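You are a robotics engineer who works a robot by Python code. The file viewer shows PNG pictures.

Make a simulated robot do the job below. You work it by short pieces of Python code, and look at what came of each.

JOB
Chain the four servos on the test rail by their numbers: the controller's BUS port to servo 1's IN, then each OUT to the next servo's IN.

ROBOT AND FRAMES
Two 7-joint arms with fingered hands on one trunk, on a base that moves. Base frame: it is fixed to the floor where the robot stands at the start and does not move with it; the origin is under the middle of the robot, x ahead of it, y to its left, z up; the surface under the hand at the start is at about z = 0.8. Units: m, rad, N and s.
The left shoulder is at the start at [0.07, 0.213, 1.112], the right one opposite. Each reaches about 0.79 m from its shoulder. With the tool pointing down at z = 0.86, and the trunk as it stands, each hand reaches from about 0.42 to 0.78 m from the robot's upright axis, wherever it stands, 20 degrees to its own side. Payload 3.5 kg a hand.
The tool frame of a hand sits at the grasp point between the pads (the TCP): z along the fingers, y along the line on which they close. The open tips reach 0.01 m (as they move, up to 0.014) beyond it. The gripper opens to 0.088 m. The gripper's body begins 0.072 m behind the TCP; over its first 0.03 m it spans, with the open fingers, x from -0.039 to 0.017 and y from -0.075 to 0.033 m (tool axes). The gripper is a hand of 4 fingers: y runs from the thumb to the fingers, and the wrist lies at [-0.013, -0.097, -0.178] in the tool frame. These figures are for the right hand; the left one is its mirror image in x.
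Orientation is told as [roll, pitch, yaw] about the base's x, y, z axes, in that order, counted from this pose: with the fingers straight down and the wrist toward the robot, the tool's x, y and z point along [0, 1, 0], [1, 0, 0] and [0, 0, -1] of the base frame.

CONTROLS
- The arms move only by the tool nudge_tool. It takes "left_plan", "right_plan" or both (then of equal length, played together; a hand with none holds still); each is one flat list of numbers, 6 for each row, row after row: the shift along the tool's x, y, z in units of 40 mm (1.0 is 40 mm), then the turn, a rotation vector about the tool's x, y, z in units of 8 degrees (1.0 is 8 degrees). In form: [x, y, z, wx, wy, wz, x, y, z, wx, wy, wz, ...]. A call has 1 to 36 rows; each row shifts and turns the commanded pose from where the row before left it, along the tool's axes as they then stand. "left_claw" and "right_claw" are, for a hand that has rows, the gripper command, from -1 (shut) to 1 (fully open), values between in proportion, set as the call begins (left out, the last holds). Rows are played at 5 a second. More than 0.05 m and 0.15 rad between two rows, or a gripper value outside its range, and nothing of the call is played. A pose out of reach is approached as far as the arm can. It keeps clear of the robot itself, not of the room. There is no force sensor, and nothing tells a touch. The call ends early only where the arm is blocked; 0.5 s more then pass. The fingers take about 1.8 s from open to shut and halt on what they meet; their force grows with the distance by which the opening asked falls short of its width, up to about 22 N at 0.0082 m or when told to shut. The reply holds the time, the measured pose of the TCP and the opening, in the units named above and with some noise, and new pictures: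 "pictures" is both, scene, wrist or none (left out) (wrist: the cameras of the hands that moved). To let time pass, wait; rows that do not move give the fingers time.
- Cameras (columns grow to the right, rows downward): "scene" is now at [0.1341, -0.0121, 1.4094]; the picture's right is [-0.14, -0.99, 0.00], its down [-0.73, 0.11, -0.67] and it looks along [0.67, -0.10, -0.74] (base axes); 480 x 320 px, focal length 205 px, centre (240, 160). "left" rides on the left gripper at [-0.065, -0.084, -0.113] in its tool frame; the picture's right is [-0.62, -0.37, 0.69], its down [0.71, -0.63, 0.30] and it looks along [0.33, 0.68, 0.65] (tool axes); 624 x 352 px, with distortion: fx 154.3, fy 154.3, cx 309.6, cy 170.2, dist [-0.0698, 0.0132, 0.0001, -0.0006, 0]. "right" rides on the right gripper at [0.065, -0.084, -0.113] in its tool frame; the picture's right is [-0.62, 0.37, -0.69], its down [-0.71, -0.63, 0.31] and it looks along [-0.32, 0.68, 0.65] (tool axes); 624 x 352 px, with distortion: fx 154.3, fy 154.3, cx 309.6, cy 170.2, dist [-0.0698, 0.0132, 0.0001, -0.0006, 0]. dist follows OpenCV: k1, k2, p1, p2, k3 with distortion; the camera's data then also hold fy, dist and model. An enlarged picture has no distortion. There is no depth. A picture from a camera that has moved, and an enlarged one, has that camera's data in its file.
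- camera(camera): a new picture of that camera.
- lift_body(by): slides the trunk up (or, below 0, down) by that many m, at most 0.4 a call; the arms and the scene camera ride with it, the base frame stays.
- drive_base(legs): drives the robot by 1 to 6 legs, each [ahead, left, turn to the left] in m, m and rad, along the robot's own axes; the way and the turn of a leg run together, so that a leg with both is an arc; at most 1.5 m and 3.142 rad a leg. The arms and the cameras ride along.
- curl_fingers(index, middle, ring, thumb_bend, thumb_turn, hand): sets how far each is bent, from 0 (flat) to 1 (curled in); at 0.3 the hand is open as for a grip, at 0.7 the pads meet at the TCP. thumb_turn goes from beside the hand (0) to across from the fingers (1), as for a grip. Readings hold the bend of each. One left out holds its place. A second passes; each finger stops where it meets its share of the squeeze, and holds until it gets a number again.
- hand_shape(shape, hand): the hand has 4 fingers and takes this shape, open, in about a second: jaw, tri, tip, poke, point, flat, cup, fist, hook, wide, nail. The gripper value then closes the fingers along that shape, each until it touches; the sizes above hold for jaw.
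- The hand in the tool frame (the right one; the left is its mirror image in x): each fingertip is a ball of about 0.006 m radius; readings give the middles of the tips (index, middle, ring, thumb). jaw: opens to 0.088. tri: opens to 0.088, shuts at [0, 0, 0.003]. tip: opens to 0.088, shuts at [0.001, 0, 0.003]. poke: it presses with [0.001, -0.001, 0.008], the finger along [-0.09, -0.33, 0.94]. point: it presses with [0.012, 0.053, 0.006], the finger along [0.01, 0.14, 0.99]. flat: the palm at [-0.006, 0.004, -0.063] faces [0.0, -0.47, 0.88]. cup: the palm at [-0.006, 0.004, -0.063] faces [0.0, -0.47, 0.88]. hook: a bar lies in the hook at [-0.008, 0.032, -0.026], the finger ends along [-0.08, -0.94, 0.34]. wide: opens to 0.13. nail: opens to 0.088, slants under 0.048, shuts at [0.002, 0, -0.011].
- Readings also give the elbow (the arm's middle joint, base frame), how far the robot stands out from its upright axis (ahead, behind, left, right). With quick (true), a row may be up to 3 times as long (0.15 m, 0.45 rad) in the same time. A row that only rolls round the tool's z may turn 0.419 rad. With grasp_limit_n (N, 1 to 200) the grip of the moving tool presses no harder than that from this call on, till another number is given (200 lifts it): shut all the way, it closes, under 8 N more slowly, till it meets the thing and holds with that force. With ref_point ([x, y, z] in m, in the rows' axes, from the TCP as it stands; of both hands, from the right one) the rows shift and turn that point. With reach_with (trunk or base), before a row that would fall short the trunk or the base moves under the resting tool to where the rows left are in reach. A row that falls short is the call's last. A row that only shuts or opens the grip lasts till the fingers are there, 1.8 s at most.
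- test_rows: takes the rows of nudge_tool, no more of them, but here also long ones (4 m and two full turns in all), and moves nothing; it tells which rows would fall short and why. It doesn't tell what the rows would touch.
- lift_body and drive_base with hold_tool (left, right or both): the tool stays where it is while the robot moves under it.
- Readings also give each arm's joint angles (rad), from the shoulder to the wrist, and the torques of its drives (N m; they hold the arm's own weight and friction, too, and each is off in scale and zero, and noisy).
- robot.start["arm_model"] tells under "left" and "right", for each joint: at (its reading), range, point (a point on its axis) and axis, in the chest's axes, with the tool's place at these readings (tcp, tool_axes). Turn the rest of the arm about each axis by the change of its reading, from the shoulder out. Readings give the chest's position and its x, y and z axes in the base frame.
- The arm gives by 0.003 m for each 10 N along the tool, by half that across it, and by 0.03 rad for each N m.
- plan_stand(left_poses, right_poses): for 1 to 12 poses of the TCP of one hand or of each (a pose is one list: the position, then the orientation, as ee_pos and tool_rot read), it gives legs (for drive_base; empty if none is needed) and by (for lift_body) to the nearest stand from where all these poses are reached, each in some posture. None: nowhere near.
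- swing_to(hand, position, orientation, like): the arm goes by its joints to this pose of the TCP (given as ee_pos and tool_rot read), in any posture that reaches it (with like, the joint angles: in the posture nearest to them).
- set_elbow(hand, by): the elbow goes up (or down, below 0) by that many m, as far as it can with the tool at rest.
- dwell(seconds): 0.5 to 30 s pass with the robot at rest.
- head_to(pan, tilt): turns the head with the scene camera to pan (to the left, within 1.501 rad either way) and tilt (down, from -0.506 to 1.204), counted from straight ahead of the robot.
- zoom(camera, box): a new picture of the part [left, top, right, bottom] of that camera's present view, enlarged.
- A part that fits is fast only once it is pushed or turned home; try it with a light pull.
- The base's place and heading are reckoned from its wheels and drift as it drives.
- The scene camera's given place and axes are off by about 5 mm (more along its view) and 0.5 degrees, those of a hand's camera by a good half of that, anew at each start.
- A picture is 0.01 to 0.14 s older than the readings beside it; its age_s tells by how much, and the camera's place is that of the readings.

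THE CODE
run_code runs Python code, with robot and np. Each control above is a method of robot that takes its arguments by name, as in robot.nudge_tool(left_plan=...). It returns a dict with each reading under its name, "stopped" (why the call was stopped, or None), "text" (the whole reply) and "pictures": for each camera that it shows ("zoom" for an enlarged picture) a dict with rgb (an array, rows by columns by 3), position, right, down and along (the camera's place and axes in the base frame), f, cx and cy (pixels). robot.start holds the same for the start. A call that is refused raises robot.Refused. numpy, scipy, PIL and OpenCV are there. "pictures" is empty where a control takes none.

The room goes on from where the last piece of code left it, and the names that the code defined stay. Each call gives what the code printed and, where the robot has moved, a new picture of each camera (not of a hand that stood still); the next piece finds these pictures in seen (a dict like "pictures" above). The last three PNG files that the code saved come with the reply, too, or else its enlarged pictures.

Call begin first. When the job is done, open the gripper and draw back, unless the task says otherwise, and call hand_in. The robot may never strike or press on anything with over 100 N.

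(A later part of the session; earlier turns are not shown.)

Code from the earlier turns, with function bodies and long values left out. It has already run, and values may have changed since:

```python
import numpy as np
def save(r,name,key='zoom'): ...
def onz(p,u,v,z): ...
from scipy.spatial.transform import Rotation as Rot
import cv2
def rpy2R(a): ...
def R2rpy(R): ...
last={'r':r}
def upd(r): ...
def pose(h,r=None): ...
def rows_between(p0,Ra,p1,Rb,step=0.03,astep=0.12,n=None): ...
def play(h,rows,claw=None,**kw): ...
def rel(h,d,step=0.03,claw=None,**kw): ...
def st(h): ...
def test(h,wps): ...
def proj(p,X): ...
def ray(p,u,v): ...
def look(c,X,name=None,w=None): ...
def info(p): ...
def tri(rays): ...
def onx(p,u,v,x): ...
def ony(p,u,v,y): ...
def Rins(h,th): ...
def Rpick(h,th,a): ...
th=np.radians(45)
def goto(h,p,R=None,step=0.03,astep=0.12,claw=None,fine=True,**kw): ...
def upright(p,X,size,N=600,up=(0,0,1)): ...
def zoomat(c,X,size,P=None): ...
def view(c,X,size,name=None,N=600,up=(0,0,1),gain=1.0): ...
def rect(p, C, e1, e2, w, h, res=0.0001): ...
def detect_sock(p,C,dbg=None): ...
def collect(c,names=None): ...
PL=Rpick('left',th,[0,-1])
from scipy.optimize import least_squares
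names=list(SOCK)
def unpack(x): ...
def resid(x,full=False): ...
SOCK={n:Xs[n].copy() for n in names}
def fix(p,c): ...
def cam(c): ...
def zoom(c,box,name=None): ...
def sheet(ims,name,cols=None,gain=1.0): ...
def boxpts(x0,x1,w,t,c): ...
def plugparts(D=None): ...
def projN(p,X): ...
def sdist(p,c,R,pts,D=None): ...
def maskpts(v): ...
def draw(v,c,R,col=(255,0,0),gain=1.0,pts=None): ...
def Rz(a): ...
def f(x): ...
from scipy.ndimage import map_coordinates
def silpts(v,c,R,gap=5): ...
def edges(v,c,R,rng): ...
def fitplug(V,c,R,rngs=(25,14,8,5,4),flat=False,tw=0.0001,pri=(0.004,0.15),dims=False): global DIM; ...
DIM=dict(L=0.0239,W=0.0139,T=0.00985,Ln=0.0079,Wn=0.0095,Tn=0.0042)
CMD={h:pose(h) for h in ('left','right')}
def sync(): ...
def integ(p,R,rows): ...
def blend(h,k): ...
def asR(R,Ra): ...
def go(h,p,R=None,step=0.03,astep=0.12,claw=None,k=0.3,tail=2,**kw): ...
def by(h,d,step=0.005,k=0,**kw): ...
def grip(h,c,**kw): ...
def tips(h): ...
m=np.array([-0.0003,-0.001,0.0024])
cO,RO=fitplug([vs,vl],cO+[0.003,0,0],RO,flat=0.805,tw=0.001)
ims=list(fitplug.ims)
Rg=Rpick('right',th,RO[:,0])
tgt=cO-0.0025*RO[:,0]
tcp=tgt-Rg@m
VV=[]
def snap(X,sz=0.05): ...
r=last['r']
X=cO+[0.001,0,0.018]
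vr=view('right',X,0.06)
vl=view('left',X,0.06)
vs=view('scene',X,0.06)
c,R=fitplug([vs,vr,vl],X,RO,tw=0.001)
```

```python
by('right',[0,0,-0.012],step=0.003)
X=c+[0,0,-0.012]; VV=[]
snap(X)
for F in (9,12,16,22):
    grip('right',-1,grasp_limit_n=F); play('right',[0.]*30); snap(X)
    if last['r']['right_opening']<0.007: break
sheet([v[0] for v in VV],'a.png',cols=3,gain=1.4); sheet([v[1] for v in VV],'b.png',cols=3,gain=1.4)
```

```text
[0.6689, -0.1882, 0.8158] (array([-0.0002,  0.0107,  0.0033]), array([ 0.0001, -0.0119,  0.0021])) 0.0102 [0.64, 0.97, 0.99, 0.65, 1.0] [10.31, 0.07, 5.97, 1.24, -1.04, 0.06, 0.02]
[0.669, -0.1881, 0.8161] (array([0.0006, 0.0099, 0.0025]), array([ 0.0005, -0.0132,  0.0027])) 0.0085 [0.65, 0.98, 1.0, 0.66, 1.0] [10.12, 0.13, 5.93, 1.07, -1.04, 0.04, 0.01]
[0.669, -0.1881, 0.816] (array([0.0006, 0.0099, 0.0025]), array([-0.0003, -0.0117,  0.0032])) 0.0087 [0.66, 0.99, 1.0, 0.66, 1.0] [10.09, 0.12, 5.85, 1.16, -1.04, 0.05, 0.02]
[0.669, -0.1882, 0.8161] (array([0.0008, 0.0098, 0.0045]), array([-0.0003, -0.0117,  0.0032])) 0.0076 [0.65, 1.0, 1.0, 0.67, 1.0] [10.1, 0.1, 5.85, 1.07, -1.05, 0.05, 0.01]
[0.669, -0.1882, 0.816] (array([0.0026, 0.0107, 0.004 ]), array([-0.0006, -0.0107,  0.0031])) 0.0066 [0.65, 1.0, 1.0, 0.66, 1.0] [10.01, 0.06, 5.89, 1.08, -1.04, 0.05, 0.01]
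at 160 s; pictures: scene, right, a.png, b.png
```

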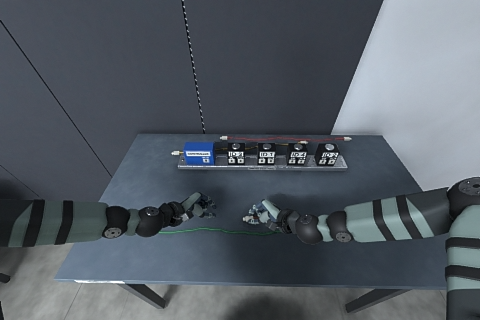

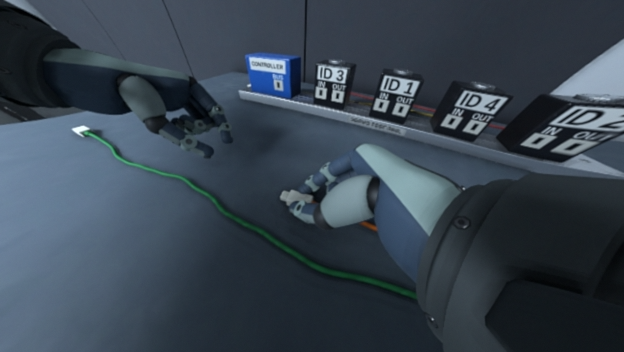

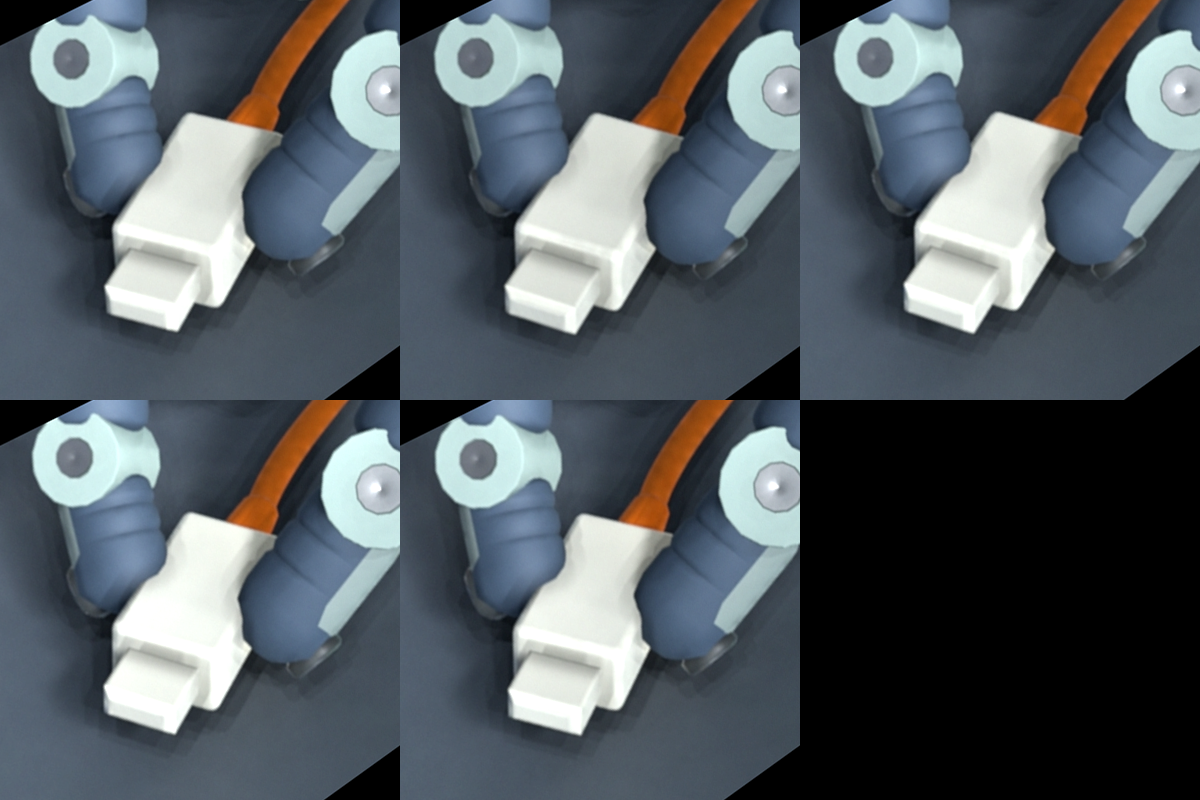

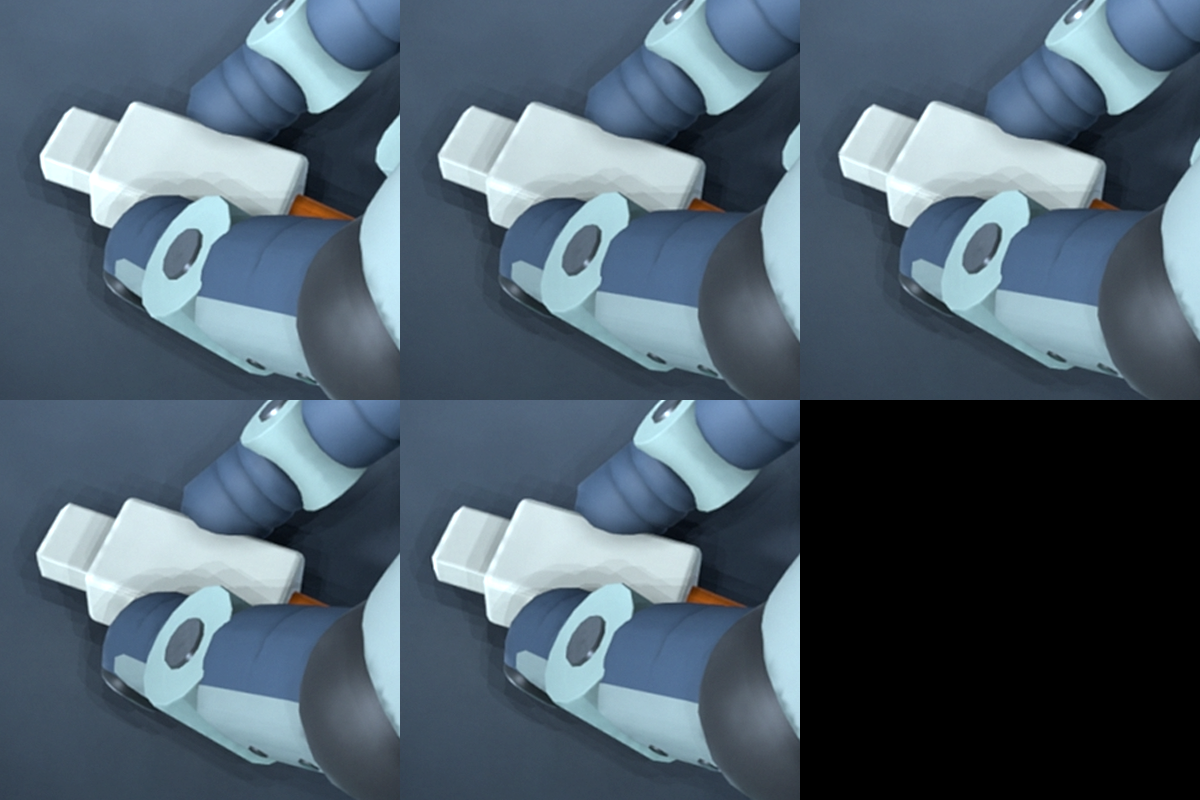

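```python
grip('right',-1,grasp_limit_n=10); play('right',[0.]*18)
by('right',[0,0,0.03],step=0.005)
def railframe():
    P_=np.array([SOCK[n] for n in names]); u=P_[0]-P_[-1]; u[2]=0; u/=np.linalg.norm(u)
    return np.array([u[1],-u[0],0]),u,np.array([0,0,1.])
ex,ey,ez=railframe(); print(ex)
INH={}
def setinh(h,c,R):
    p,Rt=CMD[h]; INH[h]=(Rt.T@(c-p),Rt.T@R)
def plugpose(h):
    p,Rt=CMD[h]; return p+Rt@INH[h][0],Rt@INH[h][1]
def toolfor(h,c,R):
    Rt=R@INH[h][1].T; return c-Rt@INH[h][0],Rt
def Rsock(h):
    s=1 if h=='right' else -1
    return np.array([ex,s*ez,-s*ey]).T
def goal(h,n,gap,dy=0,dz=0):
    # gap: nose tip before the face (negative: inside)
    return toolfor(h,SOCK[n]-ex*(gap+DIM['L']/2+DIM['Ln'])+ey*dy+ez*dz,Rsock(h))
X=c+[0,0,0.018]
vr=view('right',X,0.06); vl=view('left',X,0.06)
c,R=fitplug([vr,vl],X,R,tw=0.0007); print(c,R.round(3),fitplug.q,fitplug.off*1000); setinh('right',c,R); print(INH['right'])
sheet(fitplug.ims,'b.png')
go('left',[0.70,0.05,0.95],PL); go('left',[0.76,0.08,0.95],Rins('left',th))
p_,R_=goal('right','B',0.03); print(p_,R_.round(3))
print(test('right',[([0.72,-0.17,0.92],CMD['right'][1]),([0.78,-0.1,0.92],R_),(p_,R_)]))
```

```text
[ 0.99982145 -0.01889644  0.        ]
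[ 0.66903352 -0.18422959  0.8401824 ] [[-0.029 -0.998  0.049]
 [ 0.999 -0.03  -0.032]
 [ 0.033  0.048  0.998]] [(104, 0.61), (102, 0.3)] [[ 0.33838406 -0.02919527  0.22688173]
 [-0.28621452  0.05620446 -0.28410627]]
(array([-0.00068268,  0.00100031,  0.00741622]), array([[ 0.73022094,  0.02972357,  0.6825642 ],
       [-0.00411598, -0.99884366,  0.04789991],
       [ 0.68319868, -0.03778694, -0.72925421]]))
[ 0.83912199 -0.03007167  0.84740551] [[ 0.717 -0.005  0.697]
 [-0.696 -0.048  0.716]
 [ 0.03  -0.999 -0.038]]
every row is in reach
right fingertips at the last pose, as now bent (base frame): [[0.84, -0.033, 0.838], [0.799, -0.063, 0.851], [0.785, -0.057, 0.853], [0.839, -0.031, 0.86]]
at 170 s; pictures: scene, right, left, b.png
```

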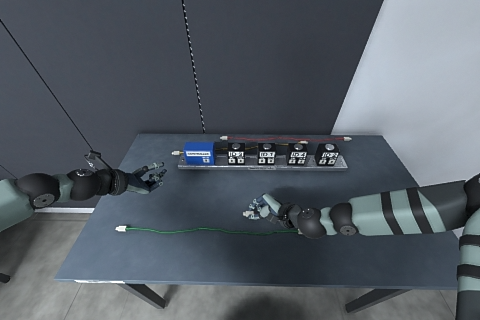

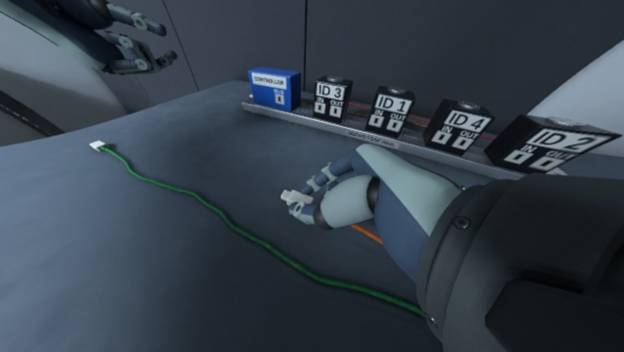

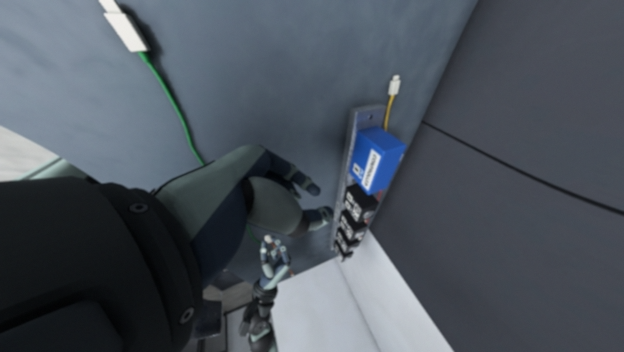

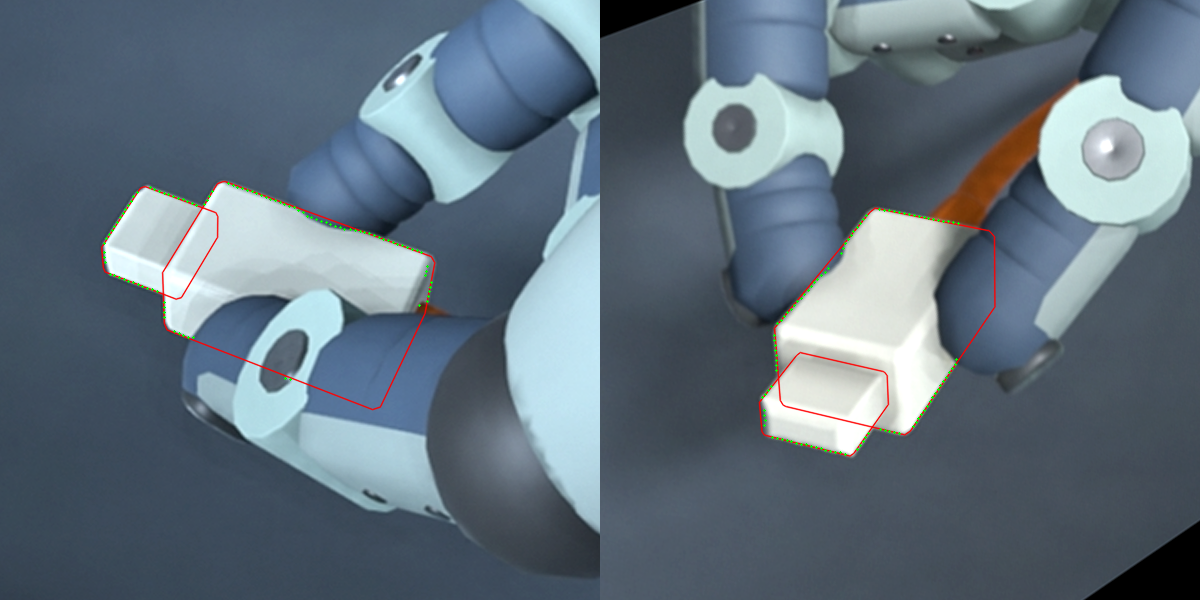

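```python
go('right',[0.70,-0.16,0.91],step=0.015)
go('right',[0.77,-0.08,0.91],R_,step=0.015,astep=0.08); st('right')
go('right',p_+[-0.02,0,0.02],R_,step=0.015)
go('right',p_,R_,step=0.01); st('right')
go('left',[0.80,0.05,0.87],Rins('left',th))
c,R=plugpose('right')
V=[view(k,c+ex*0.015,0.08) for k in ('scene','right','left')]
sheet([draw(v,c,R,gain=1.2) for v in V],'a.png')
```

```text
right [0.7698, -0.0798, 0.9113] [0.64, 1.52, -1.701] open 0.0032 q [1.648, 0.387, 1.293, 1.806, 0.536, 0.464, 1.97] elb [0.5596, -0.4526, 1.1256]
right [0.8384, -0.03, 0.8473] [0.66, 1.517, -1.68] open 0.0032 q [1.497, 0.12, 1.23, 1.281, 0.374, 0.288, 1.808] elb [0.5716, -0.3757, 1.079]
at 183 s; pictures: scene, right, left, a.png
```

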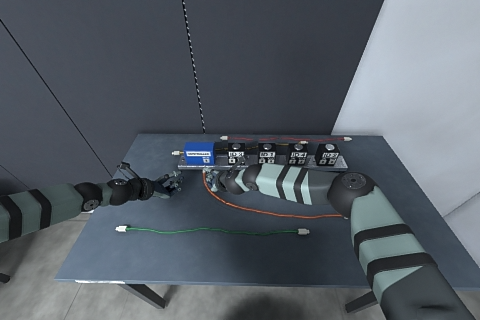

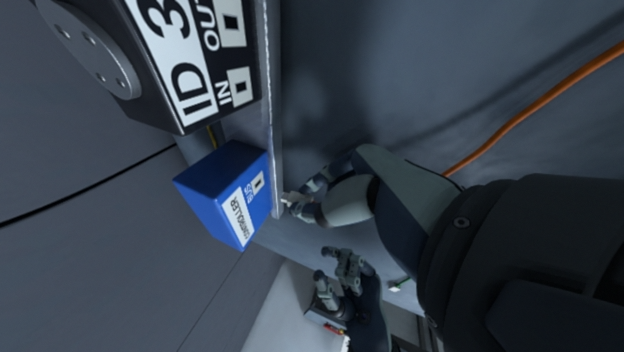

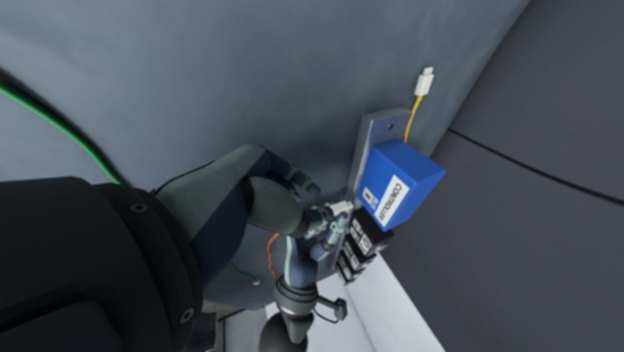

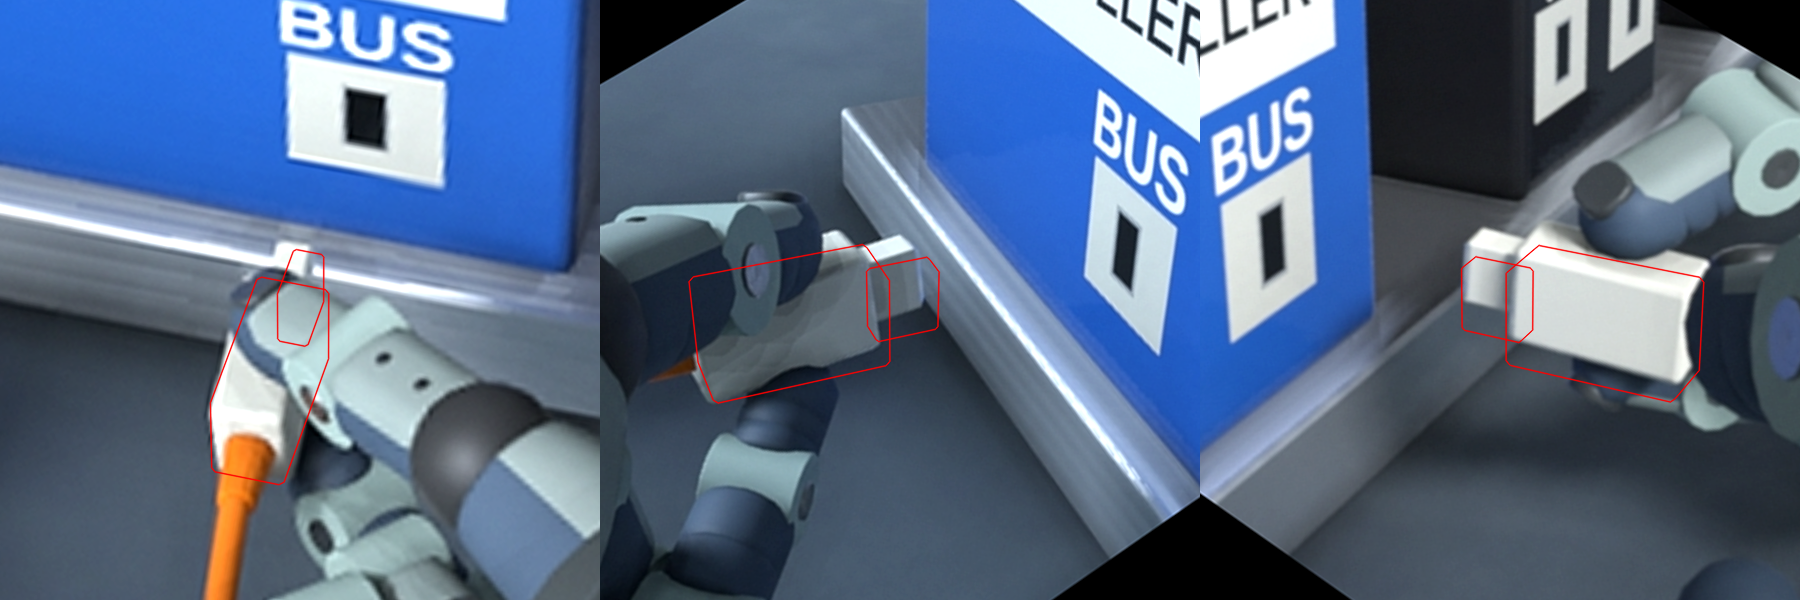

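```python
print(tips('right'),last['r']['right_bend'])
FR=[0.0219,0.0208]
def frame_off(p,n,rng=0.003,verbose=False):
    res=0.0001; im,f=rect(p,SOCK[n],-ey,-ez,0.04,0.04,res); im=cv2.GaussianBlur(im.astype(np.float32),(0,0),1.5)
    g=im[...,0]; c0=199.5; out={}; k=int(rng/res)
    for nm,gg,half,oth in (('r',g,FR[0],FR[1]),('l',g[:,::-1],FR[0],FR[1]),('b',g.T,FR[1],FR[0]),('t',g.T[:,::-1],FR[1],FR[0])):
        e=int(round(c0+half/2/res)); a=int(oth/2/res*0.72); rows=gg[200-a:200+a]
        gr=np.zeros_like(rows); gr[:,2:-2]=rows[:,:-4]-rows[:,4:]
        w=gr[:,e-k:e+k+1]
        prof=np.percentile(w,60,axis=0); i=int(np.argmax(prof))
        lo=max(i-4,1);hi=min(i+5,2*k); pos=[]
        for row in w:
            j=lo+int(np.argmax(row[lo:hi]))
            if row[j]>0.6*prof[i] and row[j]>=row[j-1] and row[j]>=row[j+1]:
                pos.append(j+0.5*(row[j-1]-row[j+1])/(row[j-1]-2*row[j]+row[j+1]-1e-9))
        out[nm]=((np.median(pos)+e-k-c0)*res if pos else np.nan,float(prof[i]))
    mx=max(v[1] for v in out.values()); ok={q:(v[1]>0.3*mx and v[1]>8 and np.isfinite(v[0])) for q,v in out.items()}
    def cen(a,b,size):
        if ok[a] and ok[b] and abs(out[a][0]+out[b][0]-size)<0.0012: return (out[a][0]-out[b][0])/2
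        q=a if out[a][1]>out[b][1] else b
        return (out[q][0]-size/2)*(1 if q==a else -1)
    du,dv=cen('r','l',FR[0]),cen('b','t',FR[1])
    if verbose: print(p.get('cam'),{q:(round(v[0]*1000,2),round(v[1])) for q,v in out.items()})
    return -ey*du-ez*dv
def regview(c,X,size,n,N=600,verbose=False):
    P=cam(c); pz=zoomat(c,SOCK[n],0.04,P); d=frame_off(pz,n,verbose=verbose)
    pz=zoomat(c,X,size,P); pz['position']=pz['position']-d
    v=upright(pz,X,size,N); v['cam']=c; v['d']=d
    return v
def drawsock(im,v,n,col=(255,255,0)):
    for w,h_ in (FR,(0.0052,0.0102)):
        q=np.array([SOCK[n]+ey*a*w/2+ez*b*h_/2 for a,b in ((-1,-1),(1,-1),(1,1),(-1,1))])
        cv2.polylines(im,[np.round(projN(v,q)*16).astype(np.int32)],True,col,1,cv2.LINE_AA,4)
    return im
def report(h,n,c,R):
    tip=c+R[:,0]*(DIM['L']/2+DIM['Ln'])-SOCK[n]; Rs=Rsock(h); ea=Rot.from_matrix(R@Rs.T).as_rotvec()
    print('tip gap %.2f dy %.2f dz %.2f mm | roll %.1f pitch %.1f yaw %.1f deg'%(-tip@ex*1000,tip@ey*1000,tip@ez*1000,*np.degrees([ea@ex,ea@ey,ea@ez])))
def measure(h,n,cams_=('right','left'),guess=None,rngs=(25,14,8,5,4),name='a.png',verbose=False,size=0.06,tw=0.0001):
    c,R=guess or plugpose(h); X=c+R[:,0]*0.008
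    V=[regview(k,X,size,n,verbose=verbose) for k in cams_]
    c,R=fitplug(V,c,R,rngs=rngs,tw=tw); report(h,n,c,R)
    print('  q',fitplug.q,'reg',[(v['d']*1000).round(1).tolist() for v in V],'off',(fitplug.off*1000).round(2).tolist())
    ims=[drawsock(im,v,n) for im,v in zip(fitplug.ims,V)]
    if 'scene' not in cams_:
        v=regview('scene',X,size,n); ims.append(drawsock(draw(v,c,R),v,n))
    sheet(ims,name); measure.V=V
    return c,R
go('left',[0.785,0.05,0.87])
c,R=plugpose('right')
c,R=measure('right','B',guess=(c+[-0.001,0.001,0.003],R),verbose=True)
```

```text
(array([0.0008, 0.0115, 0.004 ]), array([-0.0014, -0.0105,  0.0034])) [0.63, 1.0, 1.0, 0.68, 1.0]
right {'r': (np.float32(10.18), 83), 'l': (np.float32(12.25), 79), 'b': (np.float32(9.83), 84), 't': (np.float32(10.79), 96)}
left {'r': (np.float32(11.8), 57), 'l': (np.float32(10.69), 66), 'b': (np.float32(11.42), 71), 't': (np.float32(9.36), 83)}
tip gap 31.12 dy 0.48 dz 3.63 mm | roll -5.2 pitch -5.5 yaw 3.5 deg
  q [(86, 0.5), (116, 0.53)] reg [[0.0, 1.0, 0.5], [-0.0, -0.6, -1.0]] off [[0.05, 0.03, -0.08], [-0.05, -0.03, 0.08]]
at 184 s; pictures: scene, left, a.png
```

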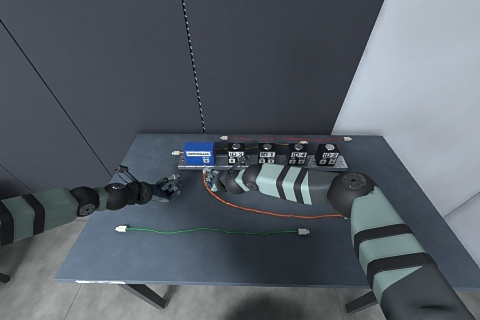

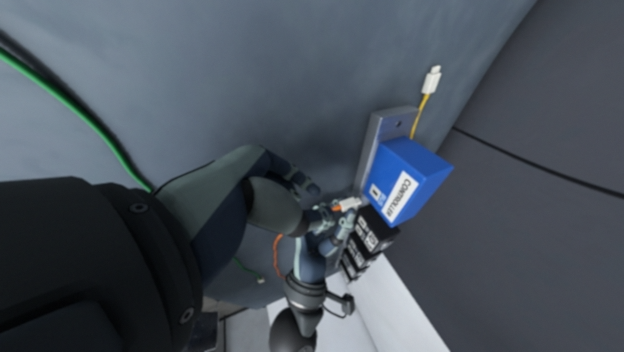

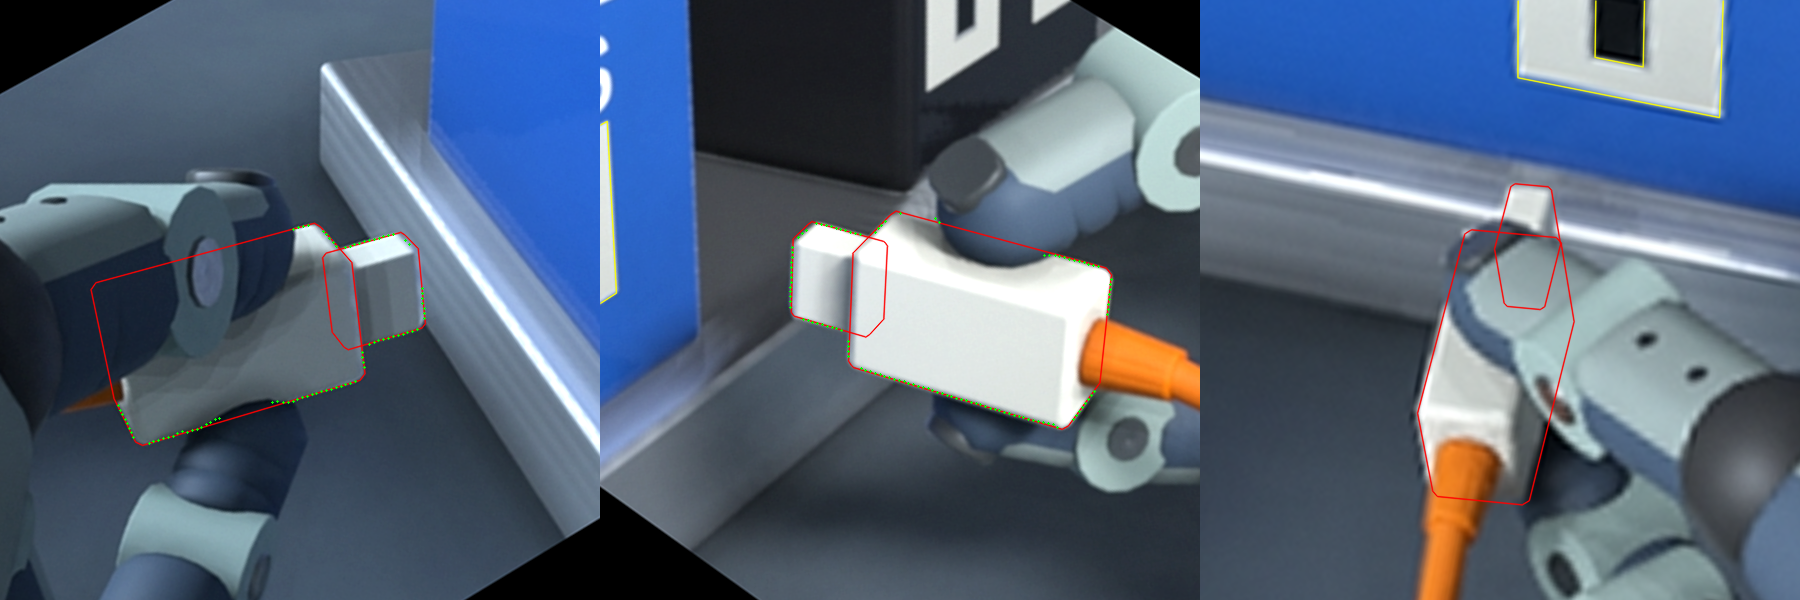

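```python
FR=[0.0223,0.0208]
setinh('right',c,R); print(INH['right'][0])
go('right',*goal('right','B',0.02),step=0.005,astep=0.04,k=0)
go('right',*goal('right','B',0.010),step=0.004,k=0,tail=3)
c,R=measure('right','B',rngs=(18,10,6,4),name='a.png'); print(tips('right'),last['r']['right_opening'])
setinh('right',c,R); print(INH['right'][0])
go('right',*goal('right','B',0.003),step=0.003,astep=0.03,k=0,tail=3)
c,R=measure('right','B',rngs=(12,8,5,4),name='b.png'); print(tips('right'),last['r']['right_opening'])
```

```text
[-0.00061317 -0.00077576  0.00620488]
tip gap 12.46 dy -0.04 dz 2.16 mm | roll 1.5 pitch -0.6 yaw 0.9 deg
  q [(19, 1.78), (120, 0.39)] reg [[-0.0, -0.8, -1.9], [-0.0, -0.6, -1.0]] off [[-0.01, 0.02, 0.0], [2.19, -0.02, -2.6]]
(array([0.0008, 0.0115, 0.004 ]), array([-0.0014, -0.0105,  0.0034])) 0.0032
[-0.00223572 -0.0024924   0.00410596]
tip gap 2.35 dy -1.61 dz 0.73 mm | roll -2.1 pitch -6.5 yaw -3.3 deg
  q [(47, 1.32), (23, 0.26)] reg [[0.0, 2.5, -0.4], [-0.0, -0.6, -1.1]] off [[-0.01, -0.05, 0.03], [0.01, 0.05, -0.03]]
(array([0.0008, 0.0115, 0.004 ]), array([-0.0014, -0.0105,  0.0034])) 0.0032
at 189 s; pictures: scene, right, a.png, b.png
```

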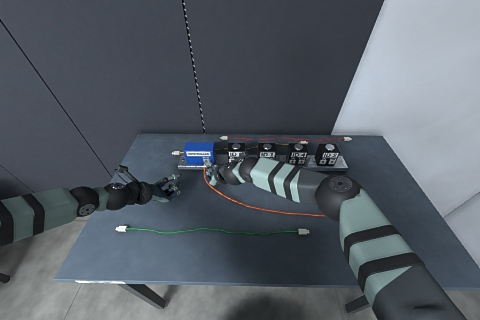

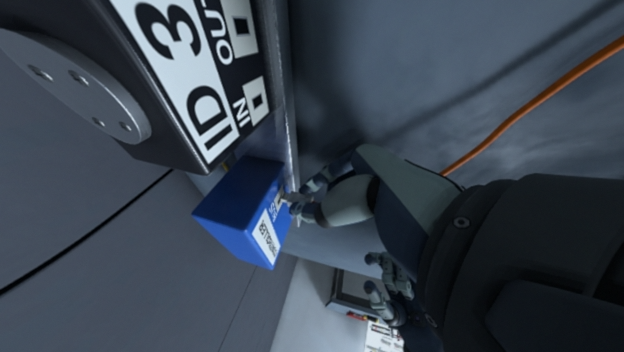

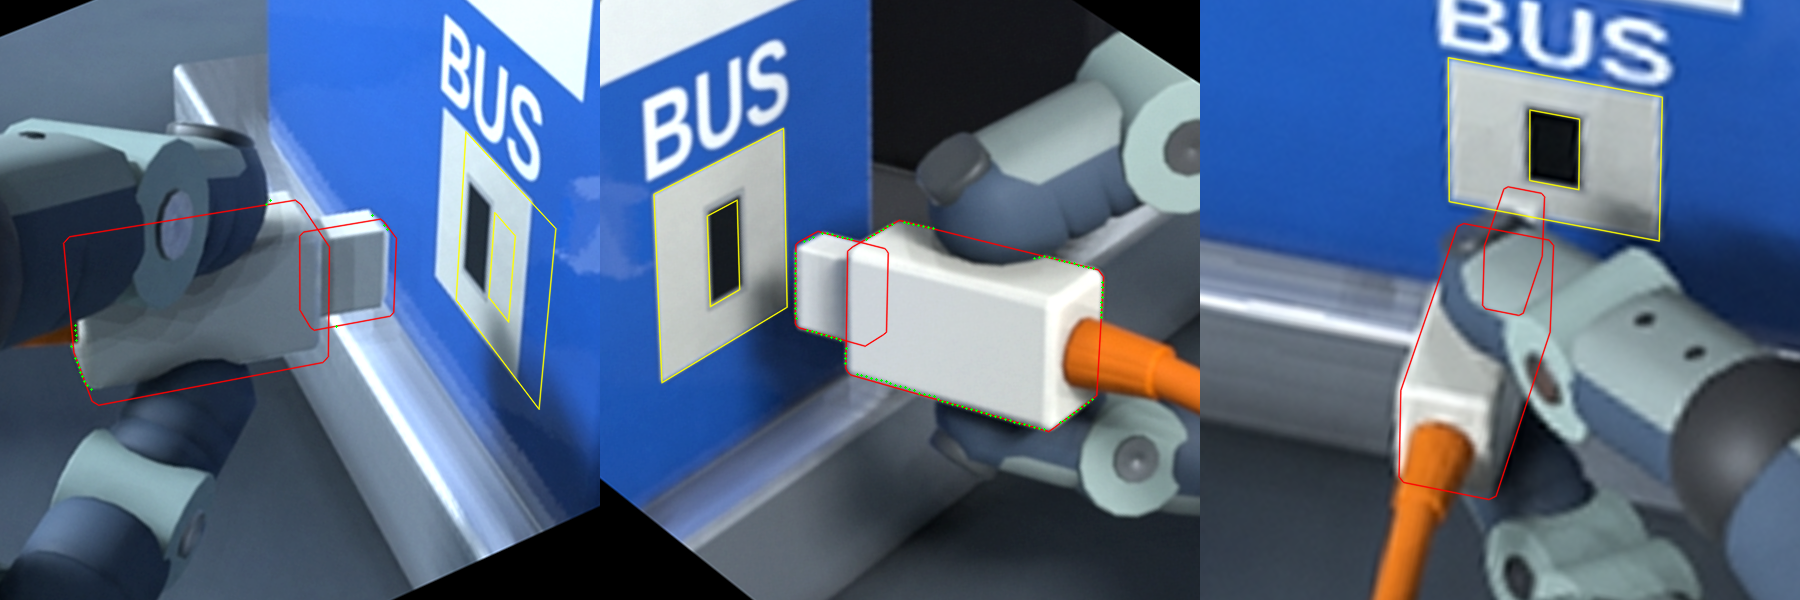

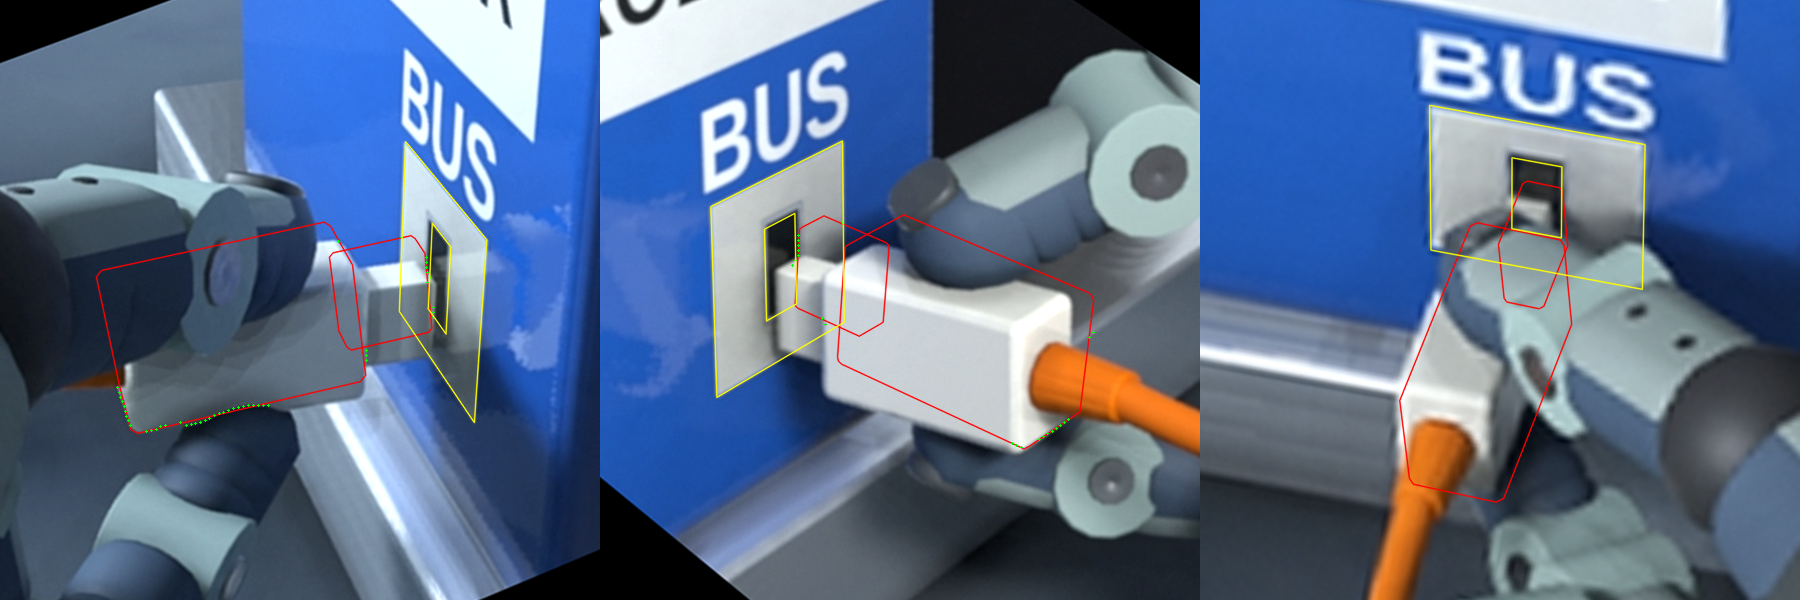

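```python
by('right',-ex*0.011+ez*0.002,step=0.004,tail=3)
def polypts(uv,gap=4):
    # points and outward normals of a convex polygon
    cen=uv.mean(0);P=[];Nn=[]
    for a,b in zip(uv,np.roll(uv,-1,0)):
        l=np.linalg.norm(b-a); t=(b-a)/l; n=np.array([t[1],-t[0]])
        if n@((a+b)/2-cen)<0: n=-n
        for s_ in np.linspace(0.12,0.88,max(4,int(l/gap)))*l: P.append(a+t*s_);Nn.append(n)
    return np.array(P),np.array(Nn)
def grads(v,sig):
    g=cv2.GaussianBlur(np.log(v['rgb'][...,0].astype(np.float32)+25),(0,0),sig)
    return cv2.Sobel(g,cv2.CV_32F,1,0,ksize=3)/8,cv2.Sobel(g,cv2.CV_32F,0,1,ksize=3)/8
def scoremap(v,P,Nn,rng,sig=1.5,cap=0.05,neg=0.0):
    gx,gy=grads(v,sig); pad=rng+200; gx=np.pad(gx,pad);gy=np.pad(gy,pad); S_=np.zeros((2*rng+1,2*rng+1),np.float32)
    for q,n in zip(P,Nn):
        x,y=int(round(q[0]))+pad,int(round(q[1]))+pad
        if min(x,y)<rng or y+rng>=gx.shape[0] or x+rng>=gx.shape[1]: continue
        sl=(slice(y-rng,y+rng+1),slice(x-rng,x+rng+1))
        d=-(gx[sl]*n[0]+gy[sl]*n[1]); t=np.abs(-gx[sl]*n[1]+gy[sl]*n[0])
        d=np.maximum(d,-neg*d)-1.5*t
        S_+=np.tanh(np.maximum(d,0)/cap)
    return S_/len(P)
def register(pz,n,verbose=False):
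    v=upright(pz,SOCK[n],0.044,440)
    q=np.array([SOCK[n]+ey*a*FR[0]/2+ez*b*FR[1]/2 for a,b in ((-1,-1),(1,-1),(1,1),(-1,1))])
    P,Nn=polypts(projN(v,q)); rng=60
    S_=scoremap(v,P,Nn,rng); iy,ix=np.unravel_index(np.argmax(S_),S_.shape); sh=np.array([ix-rng,iy-rng],float)
    g=cv2.GaussianBlur(v['rgb'][...,0].astype(np.float32),(0,0),1.2); ss=np.arange(-6,6.1,0.25)
    A=[];b=[]
    for p_,n_ in zip(P,Nn):
        xy=p_+sh+ss[:,None]*n_; pr=map_coordinates(g,[xy[:,1],xy[:,0]],order=1,mode='nearest'); gr=pr[:-8]-pr[8:]; i=int(np.argmax(gr))
        if gr[i]>10 and 0<i<len(gr)-1: A.append(n_); b.append(ss[4:-4][i])
    A=np.array(A);b=np.array(b)
    x=least_squares(lambda x:A@x-b,np.zeros(2),loss='soft_l1').x; sh=sh+x
    if verbose: print('  reg',pz.get('cam'),'score %.2f'%S_.max(),'n',len(A),'/',len(P),'shift px',sh.round(1))
    return (v['right']*sh[0]+v['down']*sh[1])*0.0001,float(S_.max())
def regview(c,X,size,n,N=600,verbose=False):
    P=cam(c); d,sc=register(zoomat(c,SOCK[n],0.044,P),n,verbose)
    pz=zoomat(c,X,size,P); pz['position']=pz['position']-d
    v=upright(pz,X,size,N); v['cam']=c; v['d']=d; v['sc']=round(sc,2)
    return v
def coarse(V,c,R,rad=0.005,zfix=False):
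    g=np.arange(-rad,rad+1e-9,0.0002); G=np.stack(np.meshgrid(g,g,[0.] if zfix else g,indexing='ij'),-1).reshape(-1,3); tot=np.zeros(len(G))
    for v in V:
        P,Nn=silpts(v,c,R); sc=v['f']/np.linalg.norm(c-v['position']); rng=int(rad*sc*1.75)+2
        S_=scoremap(v,P,Nn,rng,sig=3.0,cap=0.025,neg=0.3); uv=projN(v,c+G)-projN(v,c[None])
        tot+=map_coordinates(S_,[uv[:,1]+rng,uv[:,0]+rng],order=1,mode='nearest')
    i=int(np.argmax(tot)); coarse.s=tot[i]/len(V); return c+G[i]
def measure(h,n,cams_=('right','left'),guess=None,rngs=(12,8,5,4),name='a.png',verbose=False,size=0.06,tw=0.00005,rad=0.005):
    c,R=guess or plugpose(h); X=c+R[:,0]*0.010
    V=[regview(k,X,size,n,verbose=verbose) for k in cams_]
    if rad: c=coarse(V,c,R,rad)
    c,R=fitplug(V,c,R,rngs=rngs,tw=tw); report(h,n,c,R)
    print('  q',fitplug.q,'coarse %.2f'%coarse.s,'reg',[((v['d']*1000).round(1).tolist(),v['sc']) for v in V],'off',np.abs(fitplug.off*1000).max().round(2))
    ims=[drawsock(im,v,n) for im,v in zip(fitplug.ims,V)]
    if 'scene' not in cams_:
        try:
            v=regview('scene',X,size,n); ims.append(drawsock(draw(v,c,R),v,n))
        except Exception as e_: print('no scene',e_)
    sheet(ims,name); measure.V=V
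    return c,R
c,R=measure('right','B',verbose=True)
```

```text
reg right score 1.00 n 158 / 158 shift px [-13.7   9.5]
  reg left score 1.00 n 170 / 170 shift px [3.8 7.5]
tip gap 10.60 dy -0.20 dz -1.34 mm | roll 0.3 pitch 0.5 yaw -1.0 deg
  q [(66, 0.47), (119, 0.49)] coarse 0.51 reg [([-1.4, 0.2, -0.8], 1.0), ([-0.5, 0.0, -0.7], 1.0)] off 0.03
at 190 s; pictures: scene, right, a.png
```

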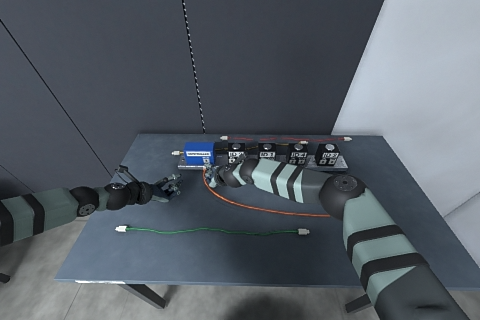

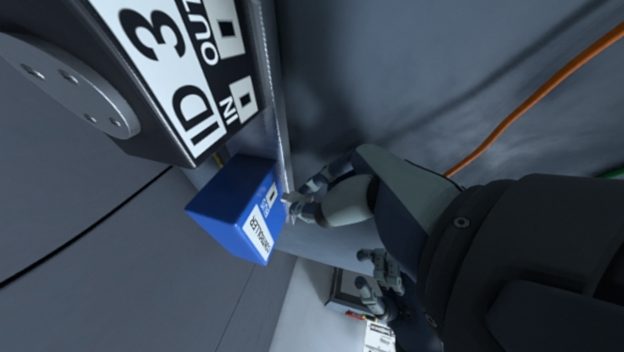

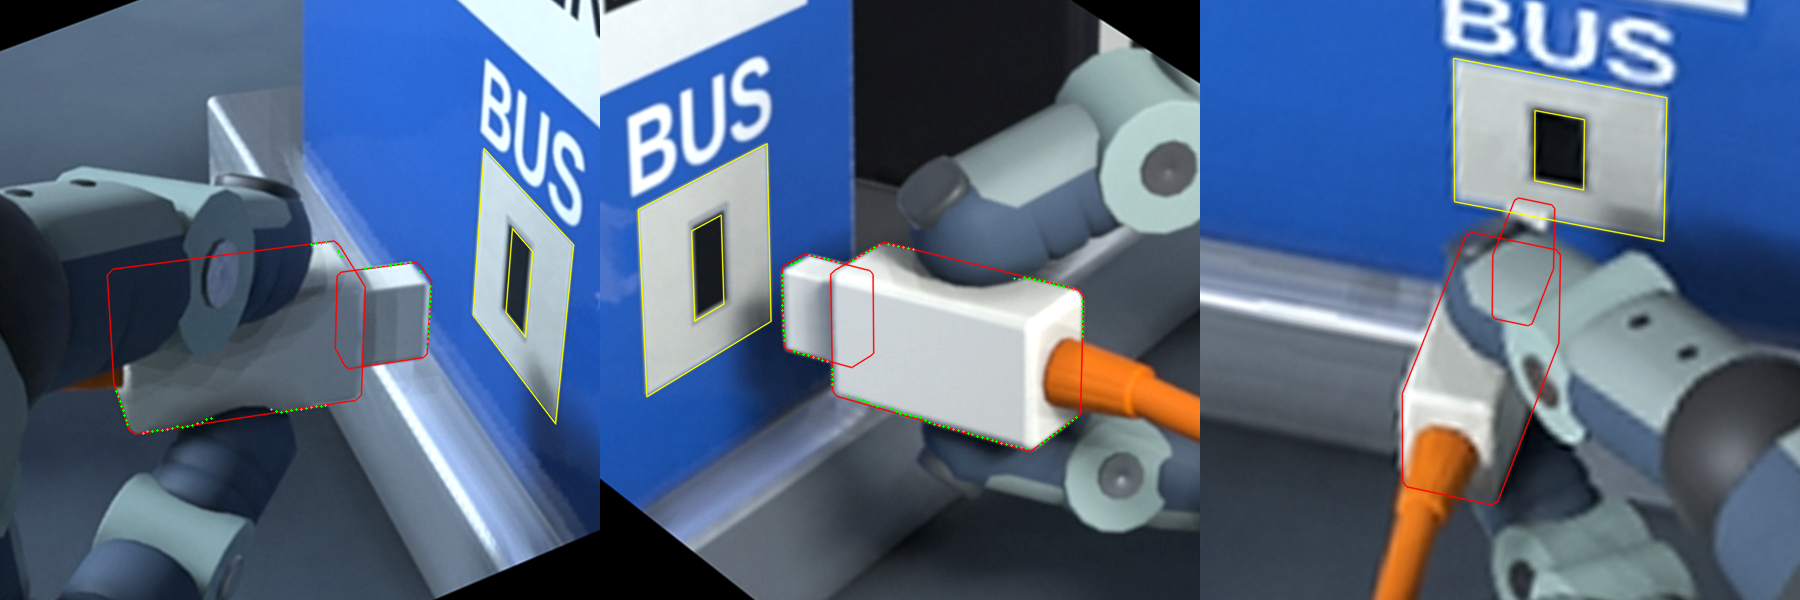

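```python
setinh('right',c,R)
go('right',*goal('right','B',0.007,dy=-0.0002),step=0.003,astep=0.03,k=0,tail=1)
go('right',*goal('right','B',0.002,dy=-0.0002),step=0.002,k=0,tail=3)
c,R=measure('right','B',cams_=('right','left','scene'),rngs=(8,5,4),rad=0.002,size=0.05); print(last['r']['right_joint torques'])
```

```text
tip gap 2.35 dy -0.79 dz 0.87 mm | roll 0.1 pitch 0.1 yaw -0.1 deg
  q [(82, 0.53), (145, 0.05), (86, 0.52)] coarse 0.52 reg [([-1.2, 0.5, -0.0], 0.85), ([-0.4, 0.1, -0.7], 0.84), ([-0.1, 0.0, -0.1], 0.6)] off 0.42
[14.08, 0.29, 6.67, -0.7, -0.97, 0.12, -0.03]
at 192 s; pictures: scene, right, a.png
```

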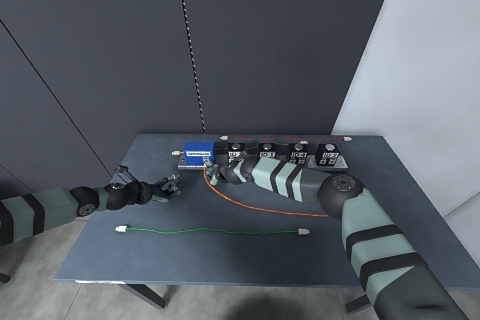

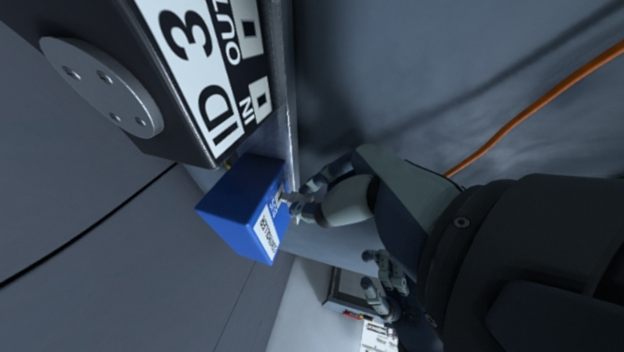

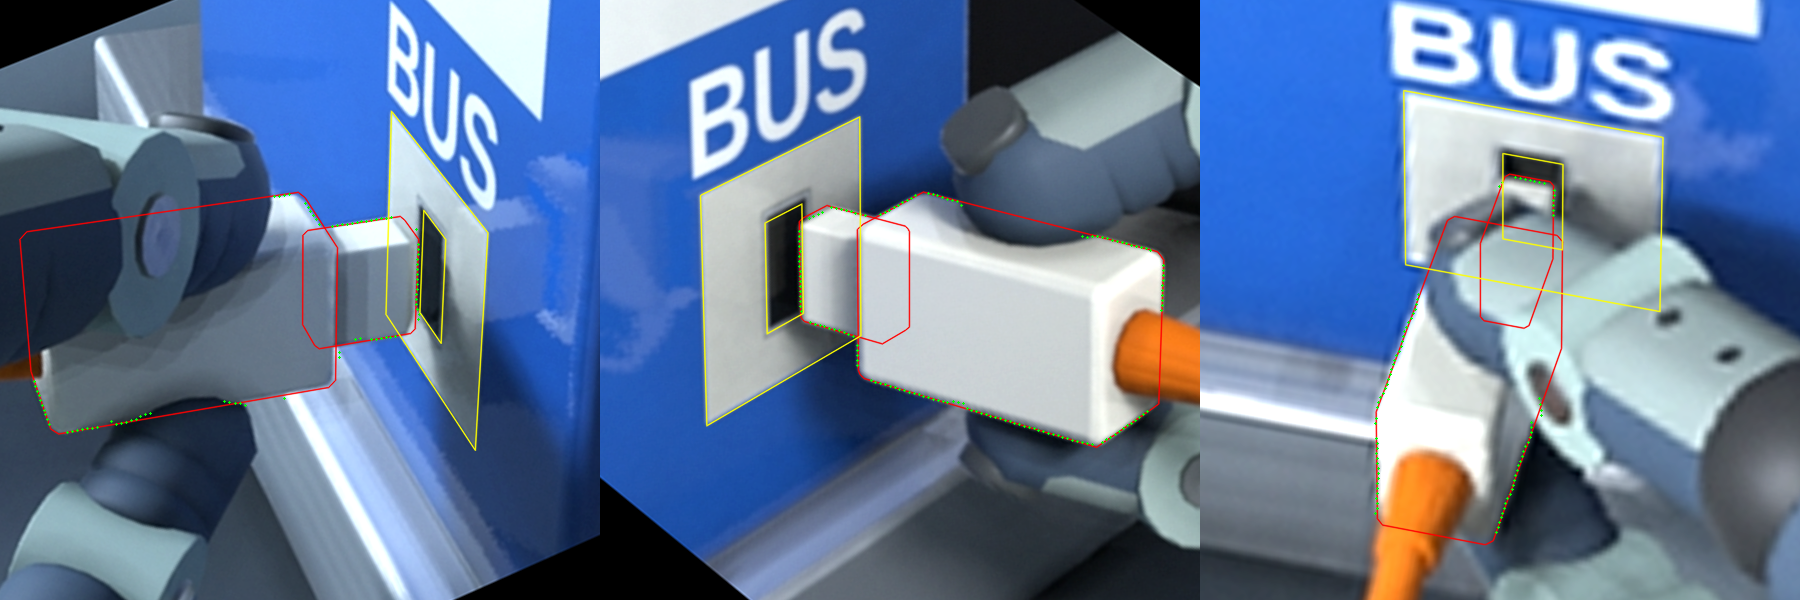

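```python
print(fitplug.off*1000)
V=measure.V
c2,R2=fitplug(V[:2],c,R,rngs=(8,5,4),tw=0.00001); report('right','B',c2,R2)
c3,R3=fitplug(V,c,R,rngs=(8,5,4),tw=0.00001); report('right','B',c3,R3)
setinh('right',(c2+c3)/2,R2)
Rk=CMD['right'][1]
def tiperr(h,n):
    c,R=plugpose(h); t=c+R[:,0]*(DIM['L']/2+DIM['Ln'])-SOCK[n]; return np.array([t@ex,t@ey,t@ez])
def tipto(h,n,gap,dy=0,dz=0,step=0.001,tail=3,**kw):
    e=np.array([-gap,dy,dz])-tiperr(h,n); return by(h,ex*e[0]+ey*e[1]+ez*e[2],step=step,tail=tail,**kw)
tipto('right','B',0.001); 
c,R=measure('right','B',rngs=(6,4,4),rad=0.0014,size=0.05,tw=0.00001); print(last['r']['right_joint torques'])
```

```text
[[-0.01233708 -0.00328249  0.23869023]
 [ 0.01947466 -0.00266927 -0.00286251]
 [-0.00533386  0.41943864 -0.00734981]]
tip gap 2.35 dy -0.77 dz 0.90 mm | roll -0.1 pitch 0.1 yaw -0.2 deg
tip gap 2.44 dy -0.62 dz 0.98 mm | roll 0.2 pitch 0.1 yaw -0.2 deg
tip gap 0.76 dy -0.12 dz -0.24 mm | roll -0.3 pitch -0.2 yaw -1.1 deg
  q [(88, 0.49), (136, 0.03)] coarse 0.56 reg [([-1.2, 0.4, -0.1], 0.84), ([-0.5, 0.0, -0.7], 0.83)] off 0.0
[13.91, 0.33, 6.57, -0.46, -0.94, 0.08, -0.03]
at 193 s; pictures: scene, a.png
```

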